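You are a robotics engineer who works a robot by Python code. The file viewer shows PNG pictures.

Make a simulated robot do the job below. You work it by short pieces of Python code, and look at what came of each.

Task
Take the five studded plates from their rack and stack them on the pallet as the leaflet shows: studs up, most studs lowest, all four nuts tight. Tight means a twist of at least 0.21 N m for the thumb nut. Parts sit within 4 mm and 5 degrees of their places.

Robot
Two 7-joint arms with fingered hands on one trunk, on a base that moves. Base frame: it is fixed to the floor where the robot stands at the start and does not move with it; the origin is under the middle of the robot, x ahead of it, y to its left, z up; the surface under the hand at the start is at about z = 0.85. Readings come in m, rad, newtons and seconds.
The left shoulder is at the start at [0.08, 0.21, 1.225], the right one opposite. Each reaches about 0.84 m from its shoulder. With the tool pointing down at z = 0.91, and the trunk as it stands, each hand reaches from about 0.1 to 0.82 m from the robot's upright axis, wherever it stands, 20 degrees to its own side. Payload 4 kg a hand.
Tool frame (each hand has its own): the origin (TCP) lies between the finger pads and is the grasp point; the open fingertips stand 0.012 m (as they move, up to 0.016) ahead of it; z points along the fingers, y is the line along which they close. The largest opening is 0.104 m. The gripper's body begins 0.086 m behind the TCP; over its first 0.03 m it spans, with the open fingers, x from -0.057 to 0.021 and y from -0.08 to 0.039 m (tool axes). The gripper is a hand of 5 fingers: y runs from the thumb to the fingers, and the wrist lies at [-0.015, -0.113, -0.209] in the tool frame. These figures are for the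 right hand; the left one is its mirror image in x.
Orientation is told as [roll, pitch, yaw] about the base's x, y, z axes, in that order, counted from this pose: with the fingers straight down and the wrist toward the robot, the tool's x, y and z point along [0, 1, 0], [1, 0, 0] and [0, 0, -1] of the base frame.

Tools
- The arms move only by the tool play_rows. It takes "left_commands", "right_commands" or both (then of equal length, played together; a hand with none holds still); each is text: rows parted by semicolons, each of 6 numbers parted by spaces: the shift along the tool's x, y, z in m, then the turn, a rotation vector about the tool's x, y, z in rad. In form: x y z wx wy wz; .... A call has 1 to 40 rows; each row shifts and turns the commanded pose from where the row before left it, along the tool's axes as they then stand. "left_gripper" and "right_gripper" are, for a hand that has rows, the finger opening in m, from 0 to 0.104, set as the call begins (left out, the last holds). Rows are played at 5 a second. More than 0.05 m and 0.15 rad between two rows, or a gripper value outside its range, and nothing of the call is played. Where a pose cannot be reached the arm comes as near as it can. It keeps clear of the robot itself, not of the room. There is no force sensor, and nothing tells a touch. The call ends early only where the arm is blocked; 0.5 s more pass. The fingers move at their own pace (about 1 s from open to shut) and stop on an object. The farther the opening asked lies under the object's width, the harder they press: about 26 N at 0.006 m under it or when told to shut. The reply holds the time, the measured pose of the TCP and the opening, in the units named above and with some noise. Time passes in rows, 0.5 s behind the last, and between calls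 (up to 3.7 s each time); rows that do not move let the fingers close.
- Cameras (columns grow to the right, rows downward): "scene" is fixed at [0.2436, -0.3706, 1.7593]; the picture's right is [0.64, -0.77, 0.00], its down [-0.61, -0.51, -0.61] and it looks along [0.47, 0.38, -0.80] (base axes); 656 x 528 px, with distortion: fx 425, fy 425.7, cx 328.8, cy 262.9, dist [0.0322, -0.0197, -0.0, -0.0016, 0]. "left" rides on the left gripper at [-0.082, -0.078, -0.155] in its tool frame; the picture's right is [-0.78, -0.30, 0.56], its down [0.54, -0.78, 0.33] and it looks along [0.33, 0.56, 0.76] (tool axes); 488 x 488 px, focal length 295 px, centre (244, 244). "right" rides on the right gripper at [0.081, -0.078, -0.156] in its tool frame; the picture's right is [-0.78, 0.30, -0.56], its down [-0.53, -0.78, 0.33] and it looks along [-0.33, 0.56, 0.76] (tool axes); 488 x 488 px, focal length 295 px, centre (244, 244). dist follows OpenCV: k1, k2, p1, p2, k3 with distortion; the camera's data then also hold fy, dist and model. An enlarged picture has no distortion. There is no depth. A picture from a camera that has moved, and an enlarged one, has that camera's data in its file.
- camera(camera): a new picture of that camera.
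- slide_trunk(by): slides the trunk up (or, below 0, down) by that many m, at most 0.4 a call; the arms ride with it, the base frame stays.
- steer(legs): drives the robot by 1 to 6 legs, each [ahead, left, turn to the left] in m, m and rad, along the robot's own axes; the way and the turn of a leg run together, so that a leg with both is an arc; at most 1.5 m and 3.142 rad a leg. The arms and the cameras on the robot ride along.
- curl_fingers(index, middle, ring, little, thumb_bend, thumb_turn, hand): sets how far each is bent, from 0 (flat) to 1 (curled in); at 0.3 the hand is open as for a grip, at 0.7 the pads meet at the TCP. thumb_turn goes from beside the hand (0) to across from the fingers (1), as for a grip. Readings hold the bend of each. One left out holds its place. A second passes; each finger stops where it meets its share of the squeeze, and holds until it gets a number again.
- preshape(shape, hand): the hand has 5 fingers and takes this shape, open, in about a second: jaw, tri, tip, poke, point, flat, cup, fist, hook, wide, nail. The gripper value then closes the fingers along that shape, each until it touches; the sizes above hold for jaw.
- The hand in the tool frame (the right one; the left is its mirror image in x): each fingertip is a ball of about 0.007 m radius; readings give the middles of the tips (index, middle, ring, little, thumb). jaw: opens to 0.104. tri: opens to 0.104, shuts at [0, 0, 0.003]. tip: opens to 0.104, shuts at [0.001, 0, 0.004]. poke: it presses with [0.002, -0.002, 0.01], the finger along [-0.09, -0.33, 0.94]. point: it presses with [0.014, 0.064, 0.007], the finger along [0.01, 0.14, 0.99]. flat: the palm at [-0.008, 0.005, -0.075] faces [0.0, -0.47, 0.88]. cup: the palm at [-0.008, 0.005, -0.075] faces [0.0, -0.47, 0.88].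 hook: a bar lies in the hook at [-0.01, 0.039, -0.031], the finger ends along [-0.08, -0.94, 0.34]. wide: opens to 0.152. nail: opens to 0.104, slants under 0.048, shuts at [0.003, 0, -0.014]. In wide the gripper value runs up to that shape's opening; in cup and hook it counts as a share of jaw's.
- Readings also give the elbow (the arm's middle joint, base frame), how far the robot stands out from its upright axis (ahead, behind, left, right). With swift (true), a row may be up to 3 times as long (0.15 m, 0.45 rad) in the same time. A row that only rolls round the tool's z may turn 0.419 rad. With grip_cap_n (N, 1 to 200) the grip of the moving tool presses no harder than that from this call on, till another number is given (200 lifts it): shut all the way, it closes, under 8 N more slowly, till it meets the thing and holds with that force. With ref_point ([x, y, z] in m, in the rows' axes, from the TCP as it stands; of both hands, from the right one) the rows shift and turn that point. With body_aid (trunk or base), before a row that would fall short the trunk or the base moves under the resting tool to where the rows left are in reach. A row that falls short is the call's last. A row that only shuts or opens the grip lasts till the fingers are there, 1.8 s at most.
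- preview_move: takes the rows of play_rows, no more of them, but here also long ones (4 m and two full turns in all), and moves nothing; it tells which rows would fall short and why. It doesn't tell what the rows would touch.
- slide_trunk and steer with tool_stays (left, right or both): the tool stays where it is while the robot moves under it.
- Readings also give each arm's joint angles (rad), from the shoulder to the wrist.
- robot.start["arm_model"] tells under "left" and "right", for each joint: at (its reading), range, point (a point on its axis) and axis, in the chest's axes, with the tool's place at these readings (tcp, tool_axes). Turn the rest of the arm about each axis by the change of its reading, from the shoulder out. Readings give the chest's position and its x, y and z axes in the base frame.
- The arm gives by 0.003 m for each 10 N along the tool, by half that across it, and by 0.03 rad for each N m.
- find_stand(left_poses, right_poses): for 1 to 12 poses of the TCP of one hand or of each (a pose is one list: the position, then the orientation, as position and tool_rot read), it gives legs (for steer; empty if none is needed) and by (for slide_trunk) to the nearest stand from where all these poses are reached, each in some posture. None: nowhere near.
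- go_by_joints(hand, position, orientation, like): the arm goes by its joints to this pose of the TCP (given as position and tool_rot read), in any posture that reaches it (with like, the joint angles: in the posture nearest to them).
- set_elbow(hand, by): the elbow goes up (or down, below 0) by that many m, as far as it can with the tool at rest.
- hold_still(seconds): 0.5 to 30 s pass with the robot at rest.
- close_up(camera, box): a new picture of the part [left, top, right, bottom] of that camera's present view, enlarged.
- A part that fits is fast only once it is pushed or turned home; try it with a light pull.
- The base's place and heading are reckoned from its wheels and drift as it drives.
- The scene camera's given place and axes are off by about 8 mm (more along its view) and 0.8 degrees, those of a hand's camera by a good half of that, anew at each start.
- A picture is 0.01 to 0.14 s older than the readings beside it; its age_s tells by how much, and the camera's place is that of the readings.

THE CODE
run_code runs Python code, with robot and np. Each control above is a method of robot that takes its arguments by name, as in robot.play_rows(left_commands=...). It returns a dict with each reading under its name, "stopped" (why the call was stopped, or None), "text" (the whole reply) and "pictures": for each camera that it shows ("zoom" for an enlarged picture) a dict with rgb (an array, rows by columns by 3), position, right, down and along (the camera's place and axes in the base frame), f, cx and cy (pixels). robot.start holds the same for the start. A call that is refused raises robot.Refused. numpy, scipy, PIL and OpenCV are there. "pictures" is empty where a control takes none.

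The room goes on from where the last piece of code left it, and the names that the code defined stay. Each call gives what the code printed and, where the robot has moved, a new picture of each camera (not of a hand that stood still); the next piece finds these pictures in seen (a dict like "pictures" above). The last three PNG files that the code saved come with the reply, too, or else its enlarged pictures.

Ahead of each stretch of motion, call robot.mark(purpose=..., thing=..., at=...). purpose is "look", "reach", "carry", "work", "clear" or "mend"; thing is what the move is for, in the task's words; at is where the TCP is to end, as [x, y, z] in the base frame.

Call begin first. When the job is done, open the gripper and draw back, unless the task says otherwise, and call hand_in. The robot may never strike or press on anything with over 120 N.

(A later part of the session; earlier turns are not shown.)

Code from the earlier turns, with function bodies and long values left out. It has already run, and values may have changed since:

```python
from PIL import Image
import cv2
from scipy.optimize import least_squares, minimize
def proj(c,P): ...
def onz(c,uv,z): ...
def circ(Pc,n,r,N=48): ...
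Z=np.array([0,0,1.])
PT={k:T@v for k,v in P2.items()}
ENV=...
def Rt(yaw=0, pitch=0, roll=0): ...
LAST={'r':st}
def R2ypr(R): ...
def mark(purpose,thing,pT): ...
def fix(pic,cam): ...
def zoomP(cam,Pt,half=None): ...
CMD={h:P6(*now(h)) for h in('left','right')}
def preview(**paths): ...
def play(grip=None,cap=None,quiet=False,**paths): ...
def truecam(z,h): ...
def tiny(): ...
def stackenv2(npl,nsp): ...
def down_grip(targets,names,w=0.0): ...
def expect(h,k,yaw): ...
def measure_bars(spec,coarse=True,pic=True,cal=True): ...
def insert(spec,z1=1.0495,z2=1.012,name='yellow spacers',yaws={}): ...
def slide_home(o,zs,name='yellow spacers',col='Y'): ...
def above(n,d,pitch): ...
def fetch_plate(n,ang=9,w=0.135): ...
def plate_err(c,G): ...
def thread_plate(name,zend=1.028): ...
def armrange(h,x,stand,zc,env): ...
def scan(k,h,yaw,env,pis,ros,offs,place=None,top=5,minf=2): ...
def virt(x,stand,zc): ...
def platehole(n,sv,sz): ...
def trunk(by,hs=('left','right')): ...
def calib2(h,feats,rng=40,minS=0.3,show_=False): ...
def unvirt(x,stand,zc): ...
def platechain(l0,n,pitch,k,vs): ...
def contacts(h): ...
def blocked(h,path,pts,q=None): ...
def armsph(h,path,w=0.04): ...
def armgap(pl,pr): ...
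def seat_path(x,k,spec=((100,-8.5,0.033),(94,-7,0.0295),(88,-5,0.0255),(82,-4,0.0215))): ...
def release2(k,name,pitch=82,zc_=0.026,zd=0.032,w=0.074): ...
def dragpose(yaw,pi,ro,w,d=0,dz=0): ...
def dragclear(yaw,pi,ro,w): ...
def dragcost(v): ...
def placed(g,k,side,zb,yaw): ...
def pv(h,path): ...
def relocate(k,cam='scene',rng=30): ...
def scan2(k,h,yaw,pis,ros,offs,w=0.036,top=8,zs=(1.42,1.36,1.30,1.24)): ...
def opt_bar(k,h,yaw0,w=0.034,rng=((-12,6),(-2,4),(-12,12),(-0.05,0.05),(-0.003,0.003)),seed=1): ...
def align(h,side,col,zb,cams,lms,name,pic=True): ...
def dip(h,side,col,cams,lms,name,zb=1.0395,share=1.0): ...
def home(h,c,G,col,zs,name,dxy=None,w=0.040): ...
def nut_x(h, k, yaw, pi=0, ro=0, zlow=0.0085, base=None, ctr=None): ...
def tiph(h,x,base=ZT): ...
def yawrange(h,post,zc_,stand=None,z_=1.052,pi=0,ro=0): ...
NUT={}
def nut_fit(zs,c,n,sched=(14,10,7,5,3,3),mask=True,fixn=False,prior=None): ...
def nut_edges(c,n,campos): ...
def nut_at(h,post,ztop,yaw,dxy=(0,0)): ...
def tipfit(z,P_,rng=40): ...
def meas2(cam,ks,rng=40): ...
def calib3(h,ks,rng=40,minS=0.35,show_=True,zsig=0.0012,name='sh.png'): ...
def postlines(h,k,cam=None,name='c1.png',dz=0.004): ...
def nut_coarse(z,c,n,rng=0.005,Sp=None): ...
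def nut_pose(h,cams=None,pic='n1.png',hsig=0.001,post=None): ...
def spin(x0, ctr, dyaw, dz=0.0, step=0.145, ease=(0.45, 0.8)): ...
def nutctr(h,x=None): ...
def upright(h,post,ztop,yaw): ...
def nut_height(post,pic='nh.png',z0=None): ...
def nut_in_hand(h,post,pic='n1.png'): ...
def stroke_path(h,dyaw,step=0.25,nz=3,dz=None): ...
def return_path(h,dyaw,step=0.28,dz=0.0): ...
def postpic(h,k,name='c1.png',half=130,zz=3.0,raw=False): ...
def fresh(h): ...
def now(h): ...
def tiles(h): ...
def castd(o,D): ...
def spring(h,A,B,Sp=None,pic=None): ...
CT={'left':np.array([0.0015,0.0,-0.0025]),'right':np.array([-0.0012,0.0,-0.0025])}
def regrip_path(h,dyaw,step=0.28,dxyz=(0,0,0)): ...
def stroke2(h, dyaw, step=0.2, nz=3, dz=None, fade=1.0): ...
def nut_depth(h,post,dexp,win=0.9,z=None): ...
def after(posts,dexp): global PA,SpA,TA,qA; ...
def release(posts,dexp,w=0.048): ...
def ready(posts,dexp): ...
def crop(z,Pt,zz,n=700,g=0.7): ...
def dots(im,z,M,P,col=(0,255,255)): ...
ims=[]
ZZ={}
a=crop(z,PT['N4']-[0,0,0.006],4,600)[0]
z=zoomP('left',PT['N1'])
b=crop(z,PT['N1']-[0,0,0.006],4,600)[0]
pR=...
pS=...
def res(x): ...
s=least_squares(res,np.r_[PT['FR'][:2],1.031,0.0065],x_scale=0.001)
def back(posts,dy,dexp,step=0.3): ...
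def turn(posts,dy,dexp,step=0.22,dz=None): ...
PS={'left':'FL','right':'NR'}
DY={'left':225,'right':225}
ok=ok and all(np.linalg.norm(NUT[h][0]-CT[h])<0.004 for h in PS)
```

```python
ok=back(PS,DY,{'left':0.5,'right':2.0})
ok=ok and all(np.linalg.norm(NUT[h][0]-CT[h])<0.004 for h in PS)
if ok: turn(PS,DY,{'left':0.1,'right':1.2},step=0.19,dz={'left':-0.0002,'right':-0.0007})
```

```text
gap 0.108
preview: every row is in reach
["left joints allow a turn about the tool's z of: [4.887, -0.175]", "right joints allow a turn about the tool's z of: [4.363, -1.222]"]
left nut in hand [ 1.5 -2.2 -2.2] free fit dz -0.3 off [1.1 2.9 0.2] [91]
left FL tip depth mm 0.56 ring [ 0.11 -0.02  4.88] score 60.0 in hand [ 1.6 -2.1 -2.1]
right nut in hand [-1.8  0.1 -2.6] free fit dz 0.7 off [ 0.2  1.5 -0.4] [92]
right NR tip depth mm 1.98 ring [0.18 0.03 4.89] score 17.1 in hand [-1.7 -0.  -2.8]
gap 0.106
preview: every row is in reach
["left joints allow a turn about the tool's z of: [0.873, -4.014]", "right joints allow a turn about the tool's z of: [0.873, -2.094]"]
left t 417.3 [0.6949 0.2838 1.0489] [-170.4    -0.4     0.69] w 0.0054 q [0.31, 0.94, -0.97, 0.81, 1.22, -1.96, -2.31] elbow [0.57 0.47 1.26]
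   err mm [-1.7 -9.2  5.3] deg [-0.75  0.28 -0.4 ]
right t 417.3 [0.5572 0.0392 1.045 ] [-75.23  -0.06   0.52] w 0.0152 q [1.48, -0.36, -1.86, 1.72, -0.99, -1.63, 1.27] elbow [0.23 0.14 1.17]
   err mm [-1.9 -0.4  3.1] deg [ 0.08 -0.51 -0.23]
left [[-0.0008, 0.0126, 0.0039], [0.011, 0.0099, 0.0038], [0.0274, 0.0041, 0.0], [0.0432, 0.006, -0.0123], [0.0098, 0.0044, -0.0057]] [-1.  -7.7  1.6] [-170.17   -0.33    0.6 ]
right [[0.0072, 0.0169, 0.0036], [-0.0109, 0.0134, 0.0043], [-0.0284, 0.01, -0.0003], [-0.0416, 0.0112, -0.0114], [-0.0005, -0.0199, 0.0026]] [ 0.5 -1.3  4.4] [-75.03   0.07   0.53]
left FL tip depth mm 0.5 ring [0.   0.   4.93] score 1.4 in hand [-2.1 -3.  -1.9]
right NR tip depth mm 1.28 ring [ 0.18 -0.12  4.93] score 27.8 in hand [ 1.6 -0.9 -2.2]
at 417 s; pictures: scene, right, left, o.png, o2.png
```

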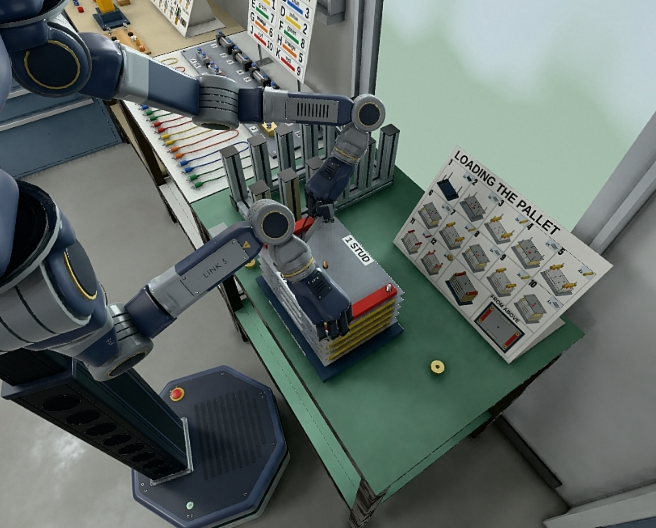

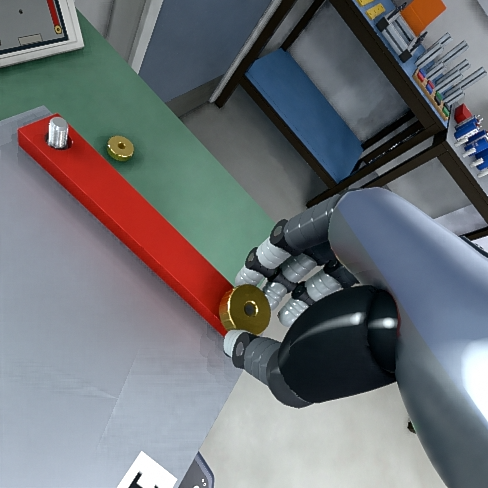

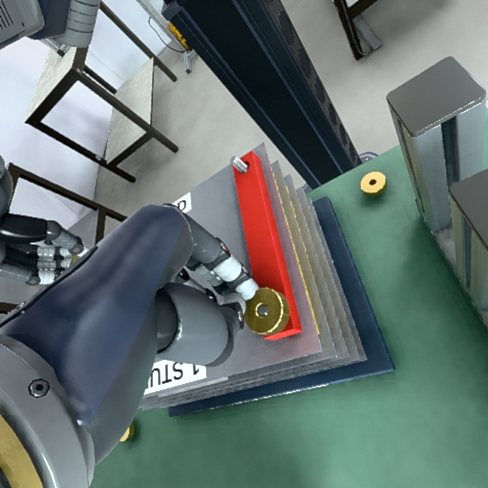

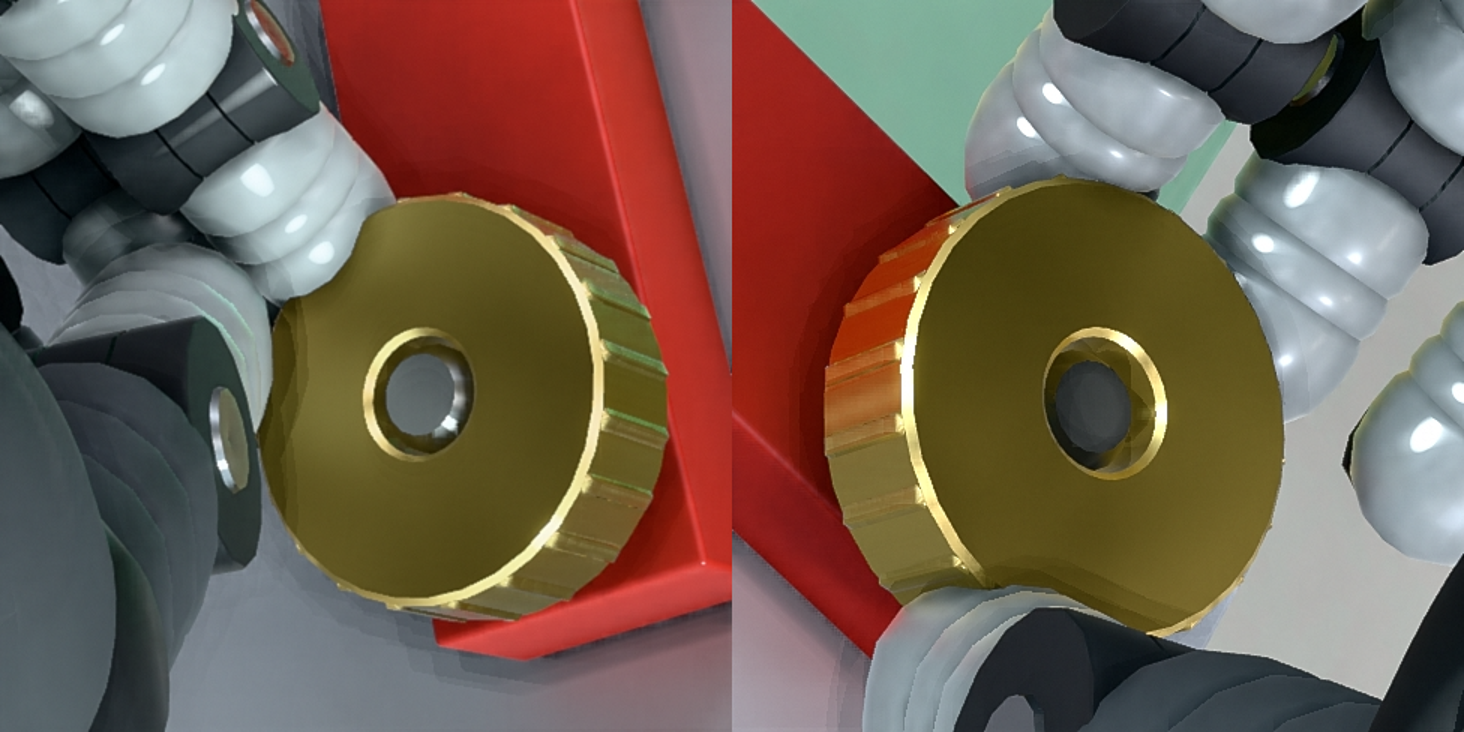

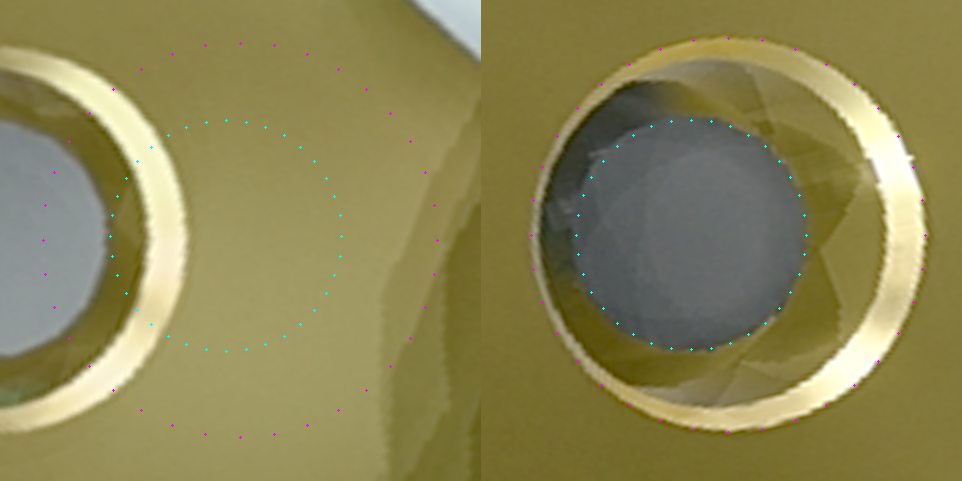

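```python
def knurl(h,post,ztop,z=None,c=None):
    # angle of the knurl ridges (mod 15 deg) from the bright nicks along the top edge, in table axes
    p,R=now(h); c=p+R@NUT[h][0] if c is None else c; z=zoomP(h,c-[0,0,0.003]) if z is None else z
    r_=nut_coarse(z,c,Z,0.006); c=np.ravel(onz(z,r_[0],c[2])); c,n1,im,cnt=nut_fit([z],c,Z,sched=(5,3,3),fixn=True,prior=(c.copy(),0.0005))
    e=z['position']-c; a0=np.degrees(np.arctan2(e[1],e[0])); A=np.arange(-75,75,0.2)+a0; H=np.arange(0.5,-10,-0.05)/1000
    G=c+np.stack([0.0151*np.cos(np.radians(A))[None]+0*H[:,None],0.0151*np.sin(np.radians(A))[None]+0*H[:,None],H[:,None]+0*A[None]],-1)
    uv=proj(z,G.reshape(-1,3)).reshape(len(H),len(A),2).astype(np.float32); im=cv2.remap(z['rgb'],uv[...,0],uv[...,1],cv2.INTER_CUBIC)
    return A,(255*(im/255.)**0.7).astype(np.uint8)
p,R=now('left'); KA=knurl('left','FL',1.046,c=p+R@np.array([-0.0075,-0.007,0.0]))
NUT['left']=(np.array([-0.0075,-0.007,0.0]),NUT['left'][1]); d=nut_depth('left','FL',0.0)
NUT['left']=(CT['left'].copy(),NUT['left'][1])
mark('work','thumb nuts',CMD['right'])
release(PS,{'left':0.05,'right':1.28})
KB=knurl('left','FL',1.046); print(KA[0][0],KB[0][0]); Image.fromarray(np.vstack([KA[1],KB[1]])).save('k.png')
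```

```text
left FL tip depth mm 0.1 ring [0.05 0.   4.9 ] score 59.5 in hand [-6.  -6.4 -0.4]
left t 419.5 [0.7012 0.2914 1.0454] [-169.95   -0.23   -0.34] w 0.0489 q [0.32, 0.94, -0.98, 0.81, 1.2, -1.96, -2.3] elbow [0.57 0.47 1.26]
   tips [[-0.0061, 0.031, 0.0047], [0.0109, 0.0316, 0.0039], [0.0268, 0.032, 0.0003], [0.0422, 0.0338, -0.0115], [-0.0012, -0.033, 0.003]]
right t 419.5 [0.5623 0.0411 1.0448] [-74.88  -0.17   0.23] w 0.0486 q [1.48, -0.36, -1.85, 1.72, -0.99, -1.63, 1.26] elbow [0.23 0.14 1.17]
   tips [[0.006, 0.0309, 0.0045], [-0.0108, 0.0312, 0.0043], [-0.0284, 0.0313, 0.0005], [-0.043, 0.0331, -0.0118], [0.0001, -0.0315, 0.0027]]
left reading moved [ 5.8  8.1 -2.4] [ 1.01 -0.04  0.14] [ 0.007  0.    -0.005  0.001 -0.015 -0.005  0.007]
left moved mm [ 5.61  8.88 -2.26] turned deg [ 1.102 -0.095  0.201] n 63 med res 0.26 -> twist N m -0.117
left nut in hand [ 1.5  0.6 -2.7] free fit dz -1.1 off [-0.7 -0.1  0.5] [91]
left FL tip depth mm 0.19 ring [ 0.28 -0.02  4.86] score 21.9 in hand [ 1.8  0.7 -2.4]
right reading moved [2.  2.2 0.6] [-0.32  0.18  0.25] [-0.005  0.004  0.001  0.006  0.    -0.004 -0.007]
right moved mm [3.08 1.75 0.01] turned deg [-0.283  0.315  0.36 ] n 81 med res 0.17 -> twist N m -0.209
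right nut in hand [-2.5  0.4 -1.2] free fit dz 1.5 off [ 1.1  1.9 -0.8] [89]
right NR tip depth mm 1.28 ring [ 0.18 -0.02  4.94] score 25.0 in hand [-2.3  0.2 -1.6]
-16.79626929362827 -17.451870546154375
at 420 s; pictures: scene, right, left, o2.png, k.png
```

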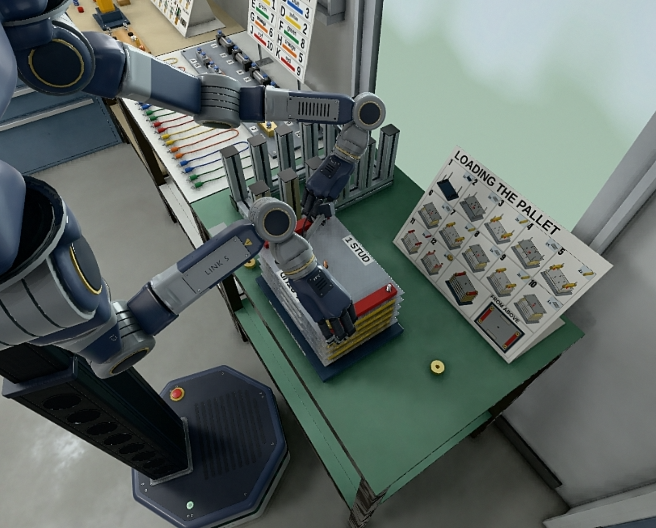

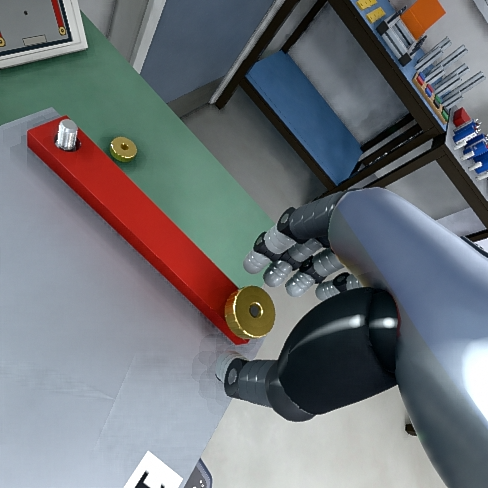

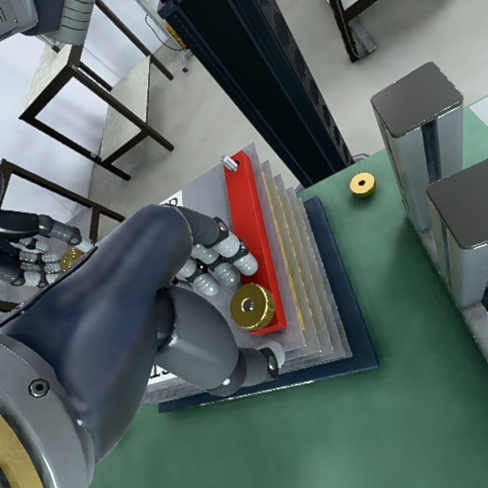

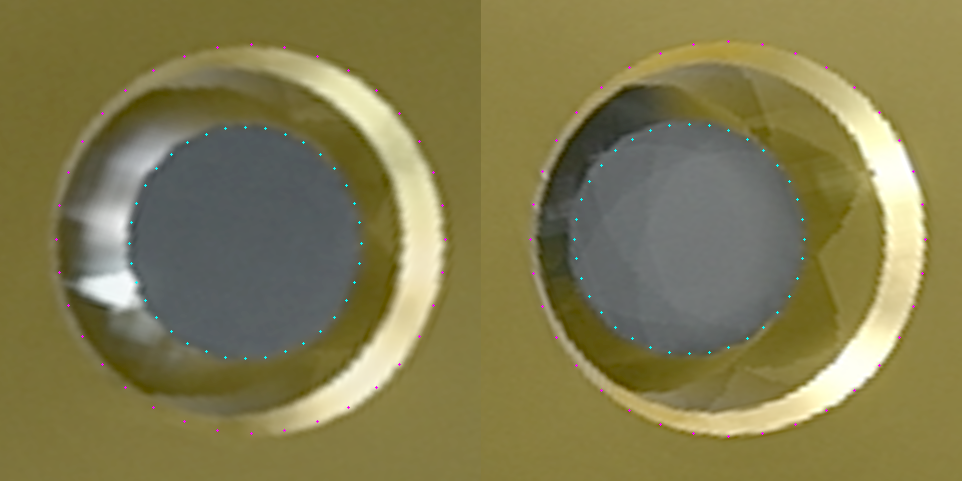

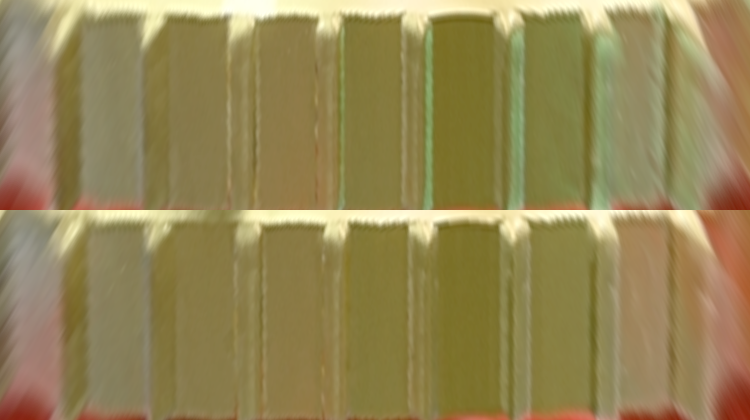

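```python
def kphase(K):
    A,im=K; g=im[25:170].astype(float).mean(0); d=np.linalg.norm(np.gradient(cv2.GaussianBlur(g[None],(0,0),1.5)[0],axis=0),axis=1); w=np.exp(-((A-A.mean())/35)**2)
    t=im[14:34].astype(float).mean((0,2)); t=t-cv2.GaussianBlur(t[None],(0,0),40)[0]
    f=lambda s:(np.degrees(np.angle((s*w*np.exp(1j*np.radians(A*20))).sum()))/20)%18
    return round(f(d-d.mean()),1),round(f(t),1)
print(kphase(KA),kphase(KB))
pl=regrip_path('left',22,step=0.12); pr=regrip_path('right',225,step=0.3)
if preview(left=pl,right=pr):
    mark('work','thumb nuts',pr[-1]); r=play(left=pl,right=pr,quiet=True); ready(PS,{'left':0.1,'right':1.28})
    K0=knurl('left','FL',1.046); print(kphase(K0))
    pr=stroke2('right',-225,step=0.2,dz=-0.0007); pl=stroke2('left',-22,step=0.06,dz=0,fade=0.3,nz=4)
    print(len(pl),len(pr),min(armgap(pl,pr)),pl[0]-CMD['left'],pr[0]-CMD['right'])
    if preview(left=pl,right=pr):
        mark('work','thumb nuts',pr[-1]); r=play(left=pl,right=pr,grip={'left':0.0,'right':0.0}); after(PS,{'left':0.1,'right':0.55})
        K1=knurl('left','FL',1.046); print(kphase(K1)); Image.fromarray(np.vstack([K0[1],K1[1]])).save('k.png')
```

```text
(np.float64(13.4), np.float64(12.8)) (np.float64(13.3), np.float64(13.4))
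preview: every row is in reach
["left joints allow a turn about the tool's z of: [1.396, -3.665]", "right joints allow a turn about the tool's z of: [1.745, -1.222]"]
left nut in hand [ 0.7 -0.1 -1.5] free fit dz -0.3 off [-1.1  0.2  0.2] [92]
left FL tip depth mm 0.08 ring [0.24 0.03 4.91] score 35.6 in hand [ 0.8 -0.  -1.3]
right nut in hand [-3.2  0.1 -2.8] free fit dz 0.7 off [ 0.3  1.1 -0.4] [91]
right NR tip depth mm 1.26 ring [0.14 0.03 4.9 ] score 40.0 in hand [-3.1 -0.  -3.1]
(np.float64(14.6), np.float64(14.0))
12 25 0.112 [-0.0003  0.0007 -0.001   0.      0.      0.    ] [0.0009 0.0018 0.0003 0.     0.     0.    ]
preview: every row is in reach
["left joints allow a turn about the tool's z of: [0.873, -4.014]", "right joints allow a turn about the tool's z of: [0.873, -2.094]"]
left t 428.6 [0.6986 0.2955 1.0444] [-169.73   -0.4    -0.97] w 0.0168 q [0.32, 0.94, -0.97, 0.81, 1.19, -1.97, -2.3] elbow [0.57 0.47 1.26]
   err mm [2.8 2.2 1.3] deg [0.89 0.57 0.28]
right t 428.6 [0.5595 0.0415 1.0436] [-74.88  -0.11   0.4 ] w 0.02 q [1.46, -0.37, -1.82, 1.72, -0.99, -1.61, 1.25] elbow [0.22 0.14 1.17]
   err mm [1.6 2.6 3.5] deg [-0.01 -0.42  0.12]
left [[-0.0065, 0.0148, 0.004], [0.0106, 0.019, 0.0059], [0.027, 0.0096, -0.0001], [0.0434, 0.0123, -0.0124], [0.002, -0.0182, 0.002]] [ 4.4  3.8 -0.4] [-169.57   -0.42   -0.92]
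right [[0.0068, 0.0194, 0.004], [-0.0125, 0.0172, 0.004], [-0.0289, 0.0136, -0.0001], [-0.0425, 0.0158, -0.0119], [-0.002, -0.0177, 0.0023]] [3.9 3.4 4.2] [-74.77  -0.08   0.4 ]
left FL tip depth mm -0.04 ring [0.03 0.13 4.93] score 33.0 in hand [ 7.3  0.5 -1.7]
right NR tip depth mm 0.55 ring [0.2  0.03 4.9 ] score 31.1 in hand [-1.1  0.6 -2.9]
(np.float64(12.7), np.float64(11.6))
at 429 s; pictures: scene, right, left, o.png, o2.png, k.png
```

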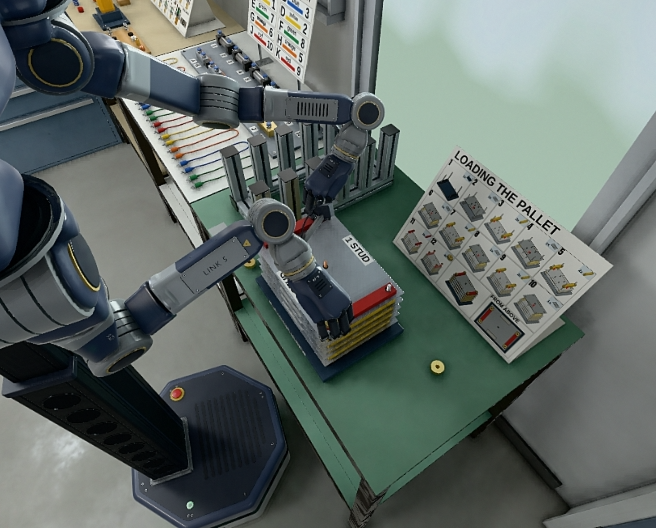

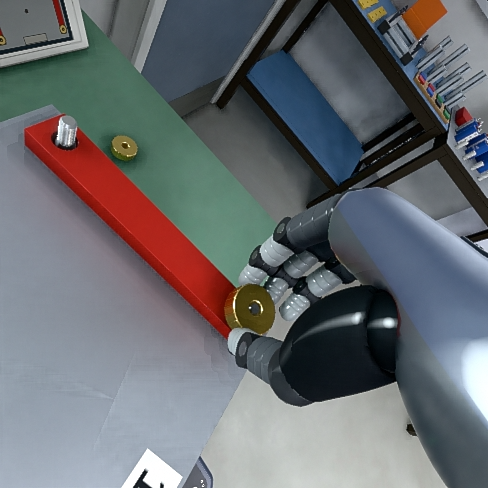

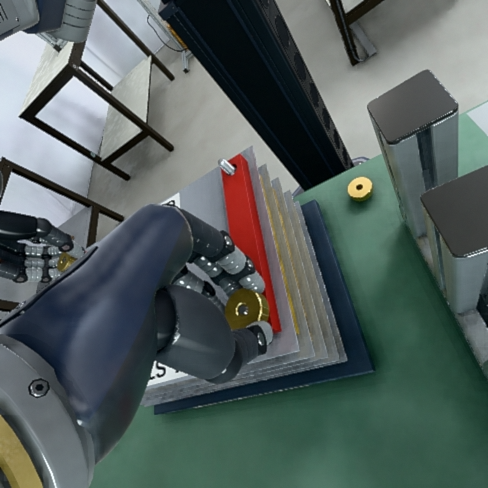

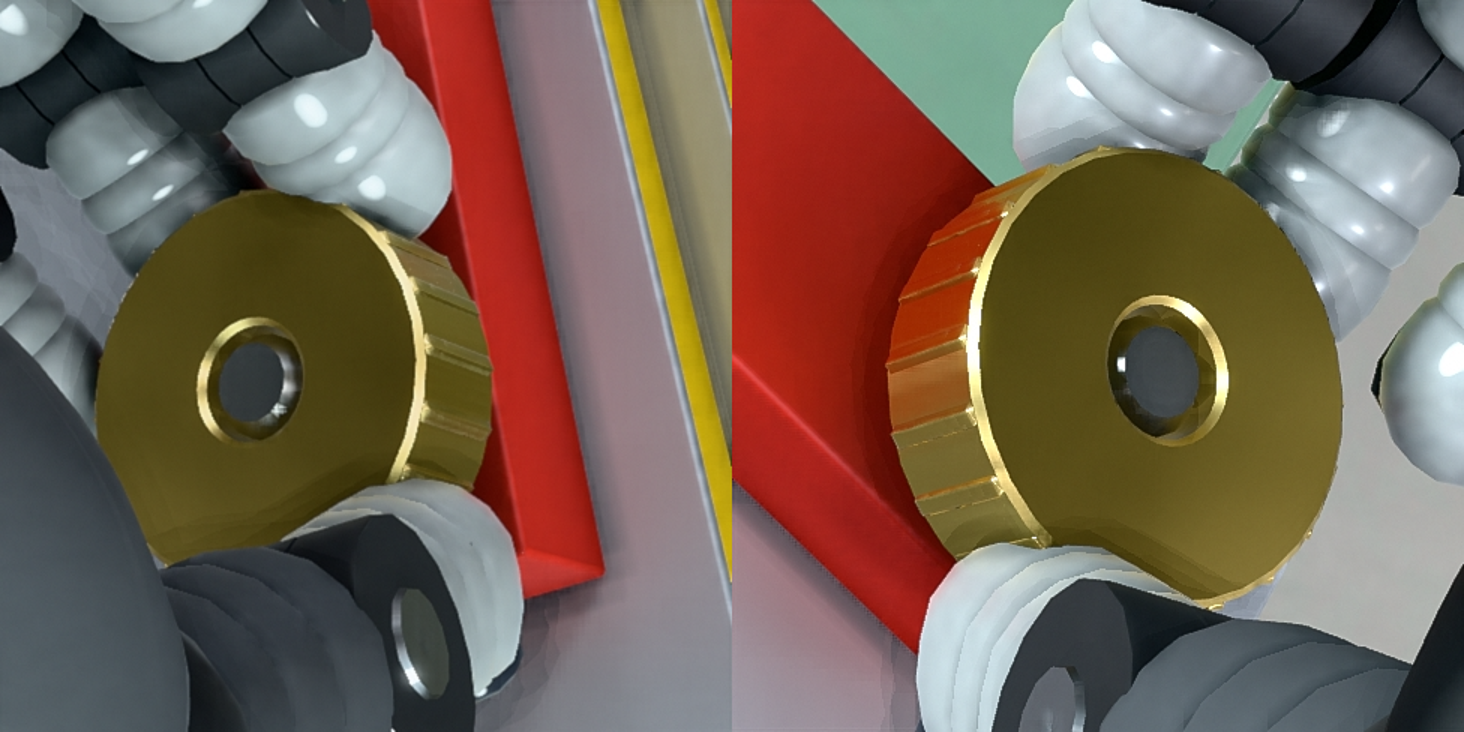

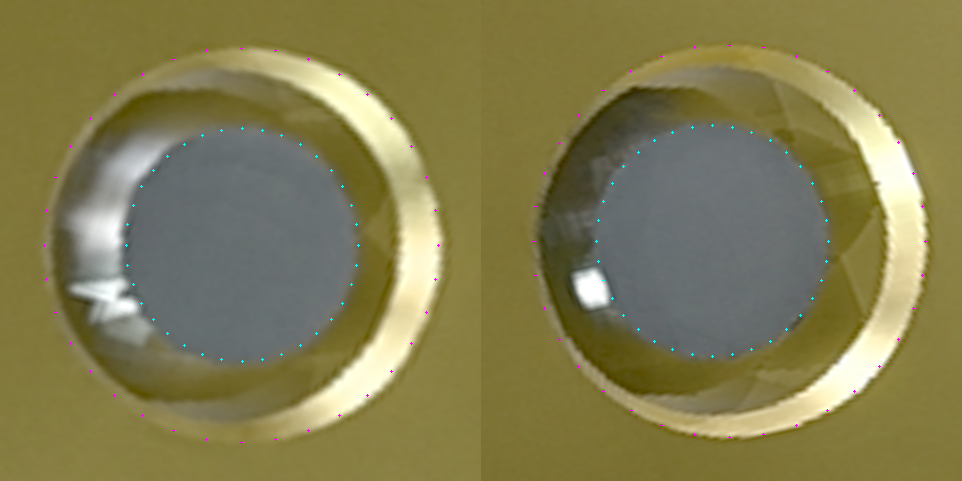

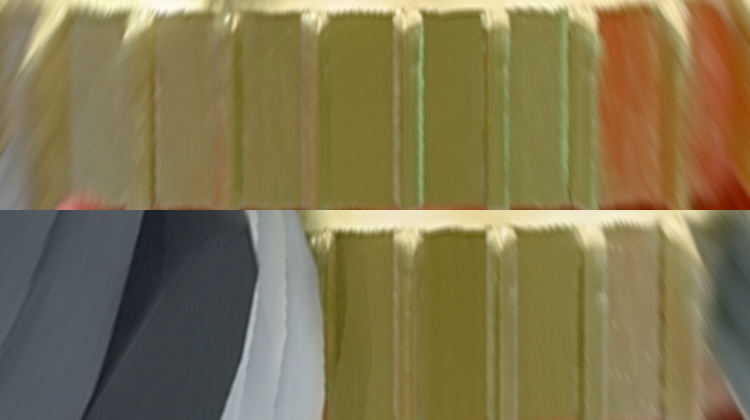

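```python
zt=fix(robot.close_up(camera='left',box=[205,255,305,355])['pictures']['zoom'],'left')
mark('work','thumb nuts',CMD['right'])
release(PS,{'left':0.05,'right':0.55})
zt2=fix(robot.close_up(camera='left',box=[205,255,305,355])['pictures']['zoom'],'left')
K2=knurl('left','FL',1.046); print(kphase(K2)); Image.fromarray(np.hstack([zt['rgb'],zt2['rgb']])).save('o.png')
```

```text
left t 430.1 [0.7001 0.2919 1.0448] [-169.83   -0.06   -0.4 ] w 0.0483 q [0.32, 0.94, -0.97, 0.82, 1.19, -1.96, -2.3] elbow [0.57 0.47 1.26]
   tips [[-0.0059, 0.0315, 0.0047], [0.0116, 0.0308, 0.0046], [0.0273, 0.0313, 0.0001], [0.0433, 0.0329, -0.0115], [0.0001, -0.0324, 0.0028]]
right t 430.1 [0.5609 0.04   1.0441] [-75.    -0.11   0.29] w 0.0475 q [1.46, -0.37, -1.82, 1.72, -1.0, -1.62, 1.25] elbow [0.22 0.14 1.16]
   tips [[0.0055, 0.0317, 0.004], [-0.0111, 0.0312, 0.004], [-0.0279, 0.0312, -0.0005], [-0.0418, 0.0335, -0.0132], [-0.0001, -0.0327, 0.0022]]
left reading moved [ 0.1 -3.8 -0.2] [-0.28 -0.36 -0.17] [ 0.001 -0.002  0.     0.012  0.     0.004  0.   ]
left moved mm [ 0.76 -4.13  0.52] turned deg [-0.364 -0.386 -0.117] n 84 med res 0.22 -> twist N m 0.068
left nut in hand [ 1.9 -0.7 -3.2] free fit dz -0.9 off [-0.9  0.1  0.5] [91]
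left FL tip depth mm 0.01 ring [0.21 0.   4.88] score 22.5 in hand [ 2.1 -0.5 -2.9]
right reading moved [-1.6 -2.5 -0. ] [ 0.1   0.14 -0.23] [ 0.004 -0.004 -0.004  0.    -0.005 -0.004  0.002]
right moved mm [ 0.3 -1.4  0.4] turned deg [ 0.017  0.076 -0.266] n 87 med res 0.13 -> twist N m 0.155
right nut in hand [-1.  -0.8 -2.5] free fit dz 0.5 off [ 1.2  1.1 -0.3] [90]
right NR tip depth mm 0.57 ring [ 0.2  -0.02  4.89] score 34.3 in hand [-1.  -0.9 -2.6]
(np.float64(12.2), np.float64(12.3))
at 430 s; pictures: scene, right, left, o2.png, o.png
```

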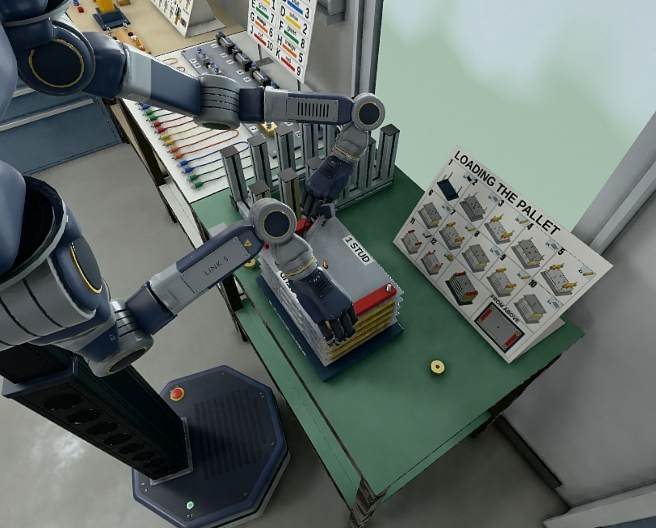

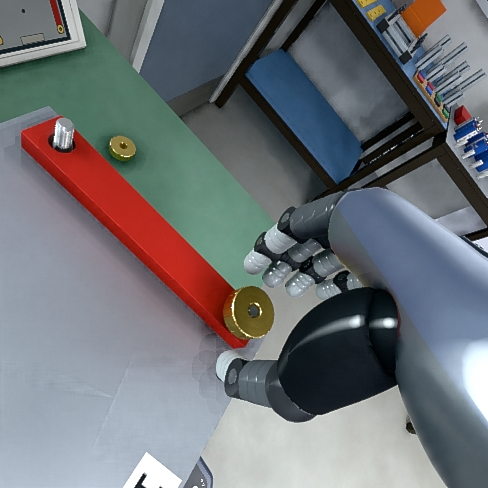

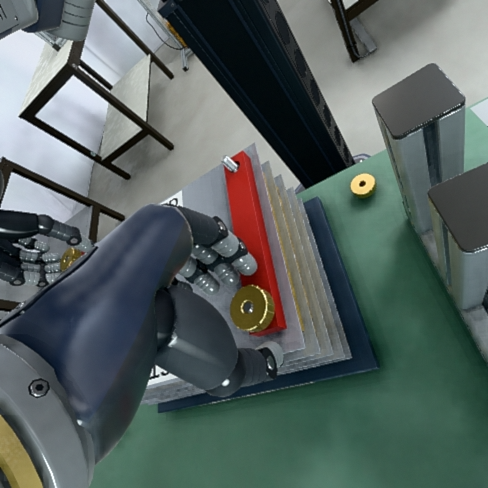

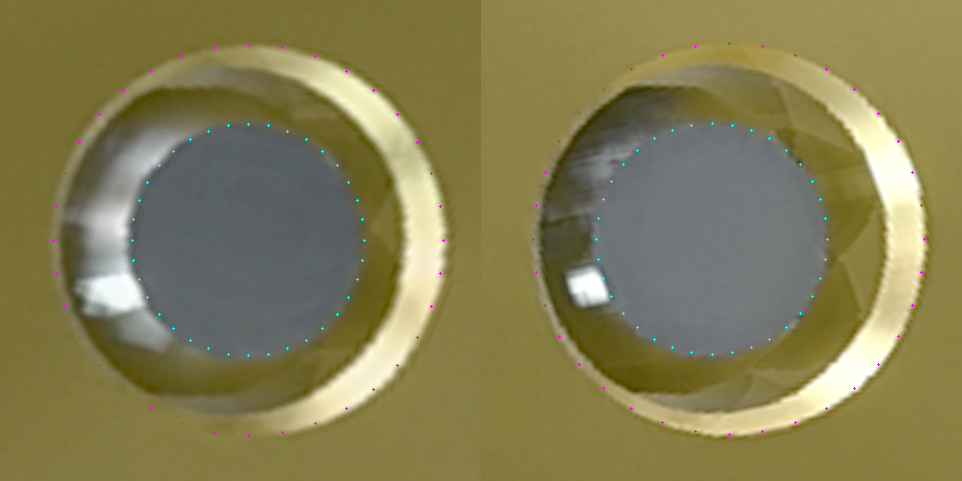

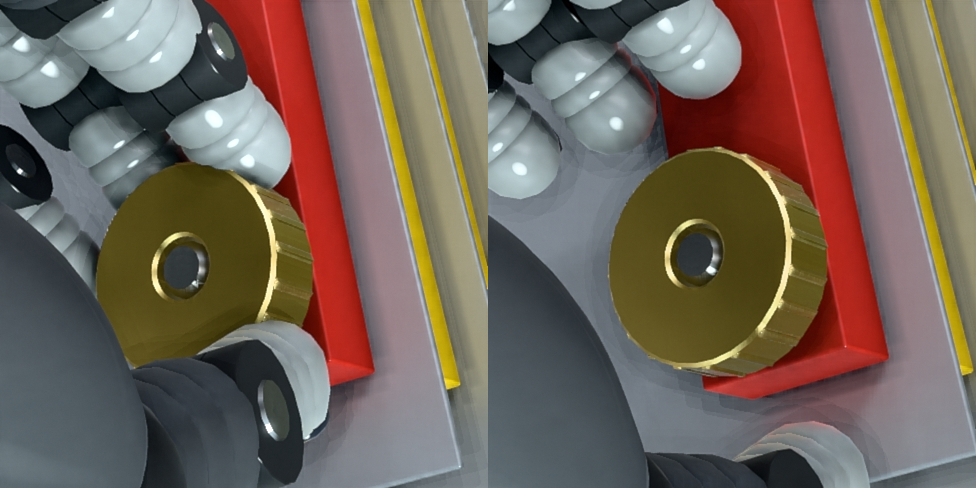

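```python
rows=[]
for K in(KA,KB,K0,K1,K2):
    A,im=K; g=im.astype(np.float32).mean(2); hp=g-cv2.GaussianBlur(g,(0,0),sigmaX=0.1,sigmaY=10); hp=cv2.GaussianBlur(hp,(0,0),1.0)
    can=np.full((hp.shape[0]+6,950),128,np.float32); o=int(round((A[0]+20)/0.2)); can[:-6,o:o+750]=128+hp*28; can[-6:]=0; rows.append(np.clip(can,0,255).astype(np.uint8)); print(A[0])
Image.fromarray(np.vstack(rows)).resize((1330,1512),Image.BICUBIC).save('k.png')
```

```text
-16.79626929362827
-17.451870546154375
4.670240256881115
-15.93297869567067
-16.73590858362816
at 430 s; pictures: k.png
```

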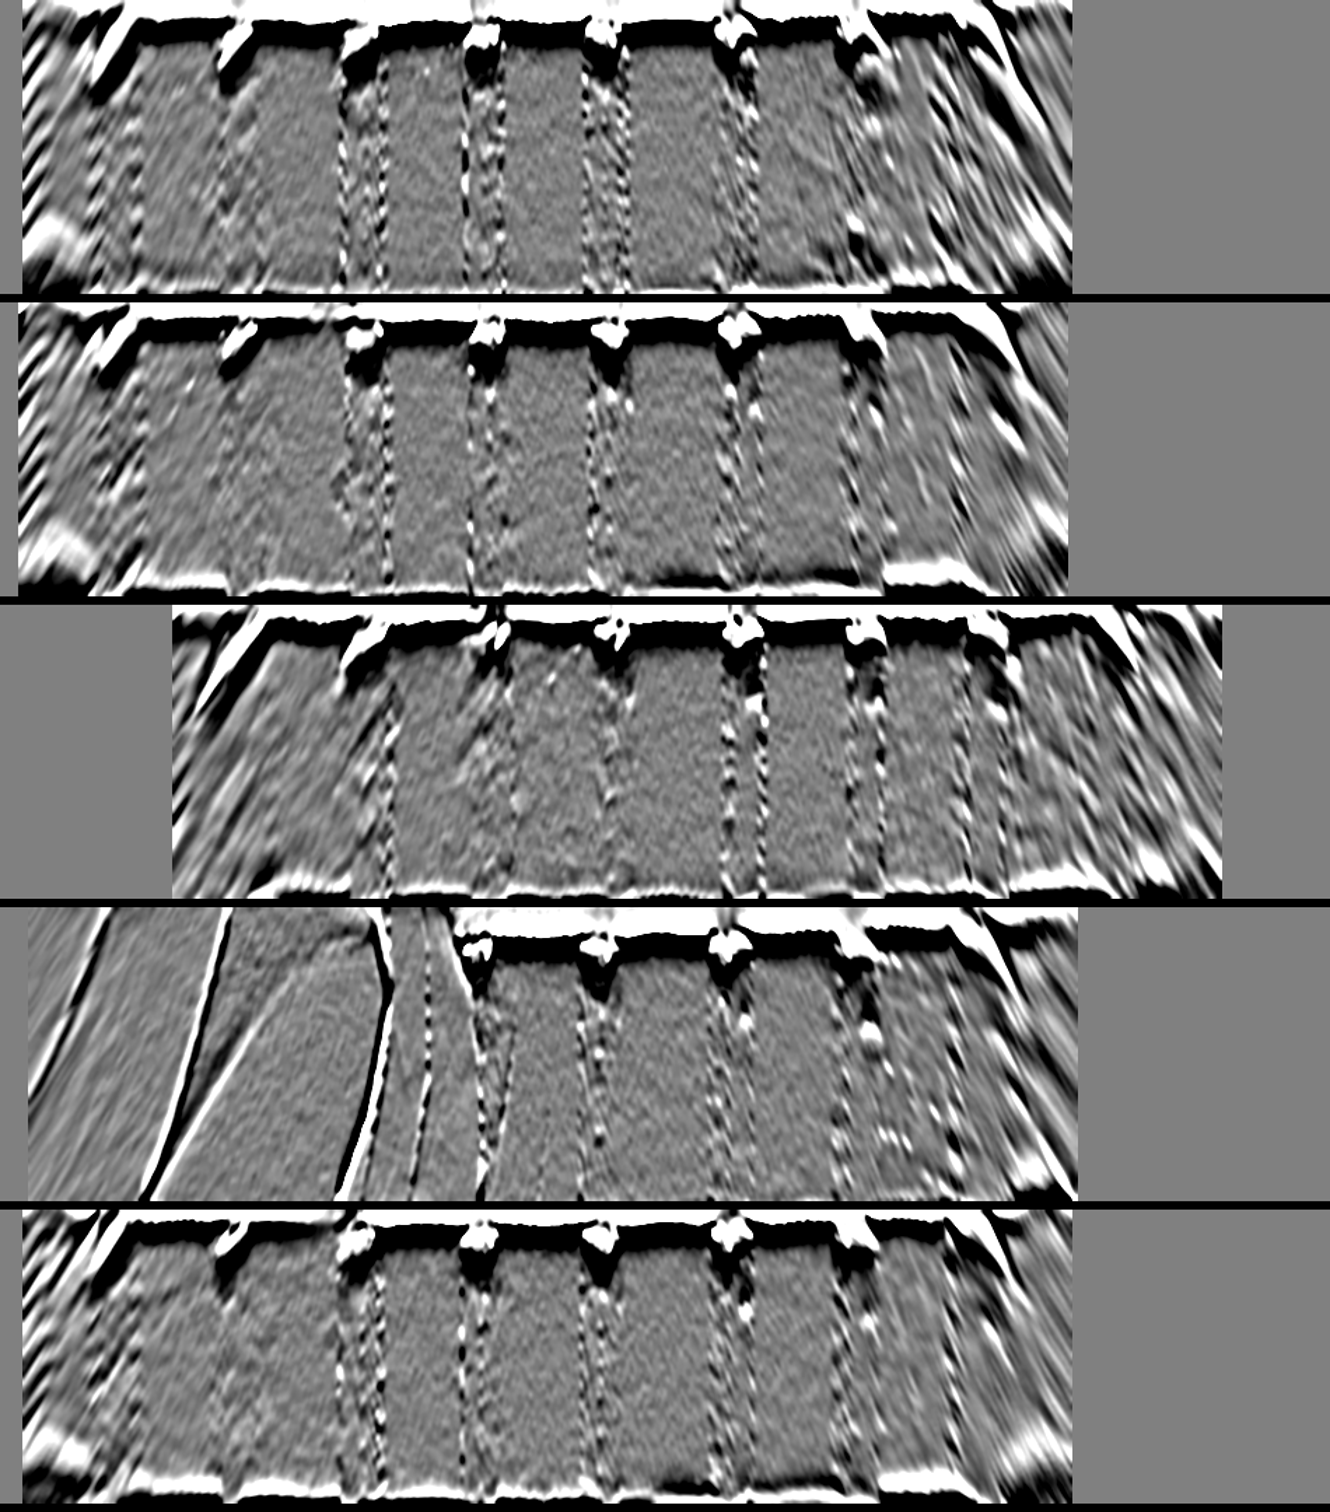

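```python
def look(posts,dexp,pic=True):
    out={}; ims=[]; zs=[]
    for h in posts:
        fresh(h); p,R=now(h); c=p+R@NUT[h][0]; z=zoomP(h,c-[0,0,0.003]); zs.append(z['rgb'])
        r_=nut_coarse(z,c,Z,0.008); c=np.ravel(onz(z,r_[0],c[2])); c,n1,im,cnt=nut_fit([z],c,Z,sched=(5,3,3),fixn=True,prior=(c.copy(),0.0005))
        old=NUT[h]; NUT[h]=(R.T@(c-p),old[1]); K=knurl(h,posts[h],0,z=z); d,im=nut_depth(h,posts[h],dexp[h],z=z); ih=NUT[h][0]; NUT[h]=old
        out[h]=(K,d,ih); ims.append(K[1]); print('  ',h,'yaw cmd',round(CMD[h][3],1),'read',R2ypr(R)[0].round(2),'phase',[float(a) for a in kphase(K)],'tips',(np.array(LAST['r'][h+'_fingertips'])[[0,1,2,4],:2]*1000).round(0).tolist())
    if pic: Image.fromarray(np.hstack(zs)).save('o.png'); Image.fromarray(np.vstack(ims)).save('k.png')
    return out
pl=regrip_path('left',56,step=0.15); pr=regrip_path('right',225,step=0.3)
if preview(left=pl,right=pr):
    mark('work','thumb nuts',pr[-1]); r=play(left=pl,right=pr,quiet=True); ready(PS,{'left':0.05,'right':0.55})
    L0=look(PS,{'left':0.05,'right':0.55},pic=False)
    pr=stroke2('right',-100,step=0.2,dz=-0.0003,fade=0.45); e=Rt(*CMD['left'][3:])@(NUT['left'][0]-CT['left']); pl=[CMD['left']+np.r_[e,0,0,0]]*3
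    print(len(pl),len(pr),pl[0]-CMD['left'],pr[0]-CMD['right'])
    if preview(left=pl,right=pr):
        mark('work','thumb nuts',pr[-1]); r=play(left=pl,right=pr,grip={'left':0.0,'right':0.0},quiet=True)
        for h in PS: NUT[h]=(CT[h].copy(),NUT[h][1])
        L1=look(PS,{'left':0.05,'right':0.2})
```

```text
preview: every row is in reach
["left joints allow a turn about the tool's z of: [1.92, -3.142]", "right joints allow a turn about the tool's z of: [1.571, -1.222]"]
left nut in hand [-0.3 -0.3 -2.8] free fit dz -1.8 off [ 0.8 -1.3  0.9] [90]
left FL tip depth mm 0.07 ring [0.23 0.03 4.89] score 49.6 in hand [ 0.1  0.  -2.3]
right nut in hand [-1.5 -0.9 -2.2] free fit dz 0.5 off [-1.   0.4 -0.3] [90]
right NR tip depth mm 0.55 ring [0.15 0.   4.89] score 55.3 in hand [-1.4 -1.  -2.4]
left FL tip depth mm 0.05 ring [0.23 0.03 4.9 ] score 48.0 in hand [ 0.2  0.1 -2. ]
   left yaw cmd -114.0 read -113.94 phase [12.0, 12.4] tips [[-6.0, 32.0], [12.0, 31.0], [27.0, 31.0], [0.0, -32.0]]
right NR tip depth mm 0.55 ring [0.15 0.   4.89] score 58.3 in hand [-1.3 -1.1 -2.5]
   right yaw cmd 150.0 read 150.0 phase [17.0, 15.9] tips [[6.0, 32.0], [-11.0, 31.0], [-28.0, 31.0], [-0.0, -33.0]]
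3 14 [-0.0015  0.001   0.0003  0.      0.      0.    ] [ 0.001  -0.0002 -0.0003  0.      0.      0.    ]
preview: every row is in reach
["left joints allow a turn about the tool's z of: [1.92, -3.142]", "right joints allow a turn about the tool's z of: [0.0, 0.0]"]
left FL tip depth mm 0.03 ring [0.24 0.23 4.9 ] score 40.1 in hand [ 2.5  0.5 -1.5]
   left yaw cmd -114.0 read -114.03 phase [10.0, 12.1] tips [[-7.0, 17.0], [12.0, 17.0], [27.0, 12.0], [-1.0, -18.0]]
right NR tip depth mm 0.32 ring [ 0.09 -0.17  4.89] score 55.5 in hand [-4.4  1.3 -2.4]
   right yaw cmd 50.0 read 50.09 phase [16.1, 17.8] tips [[7.0, 16.0], [-12.0, 17.0], [-28.0, 9.0], [-6.0, -14.0]]
at 438 s; pictures: scene, right, left, o2.png, o.png, k.png
```

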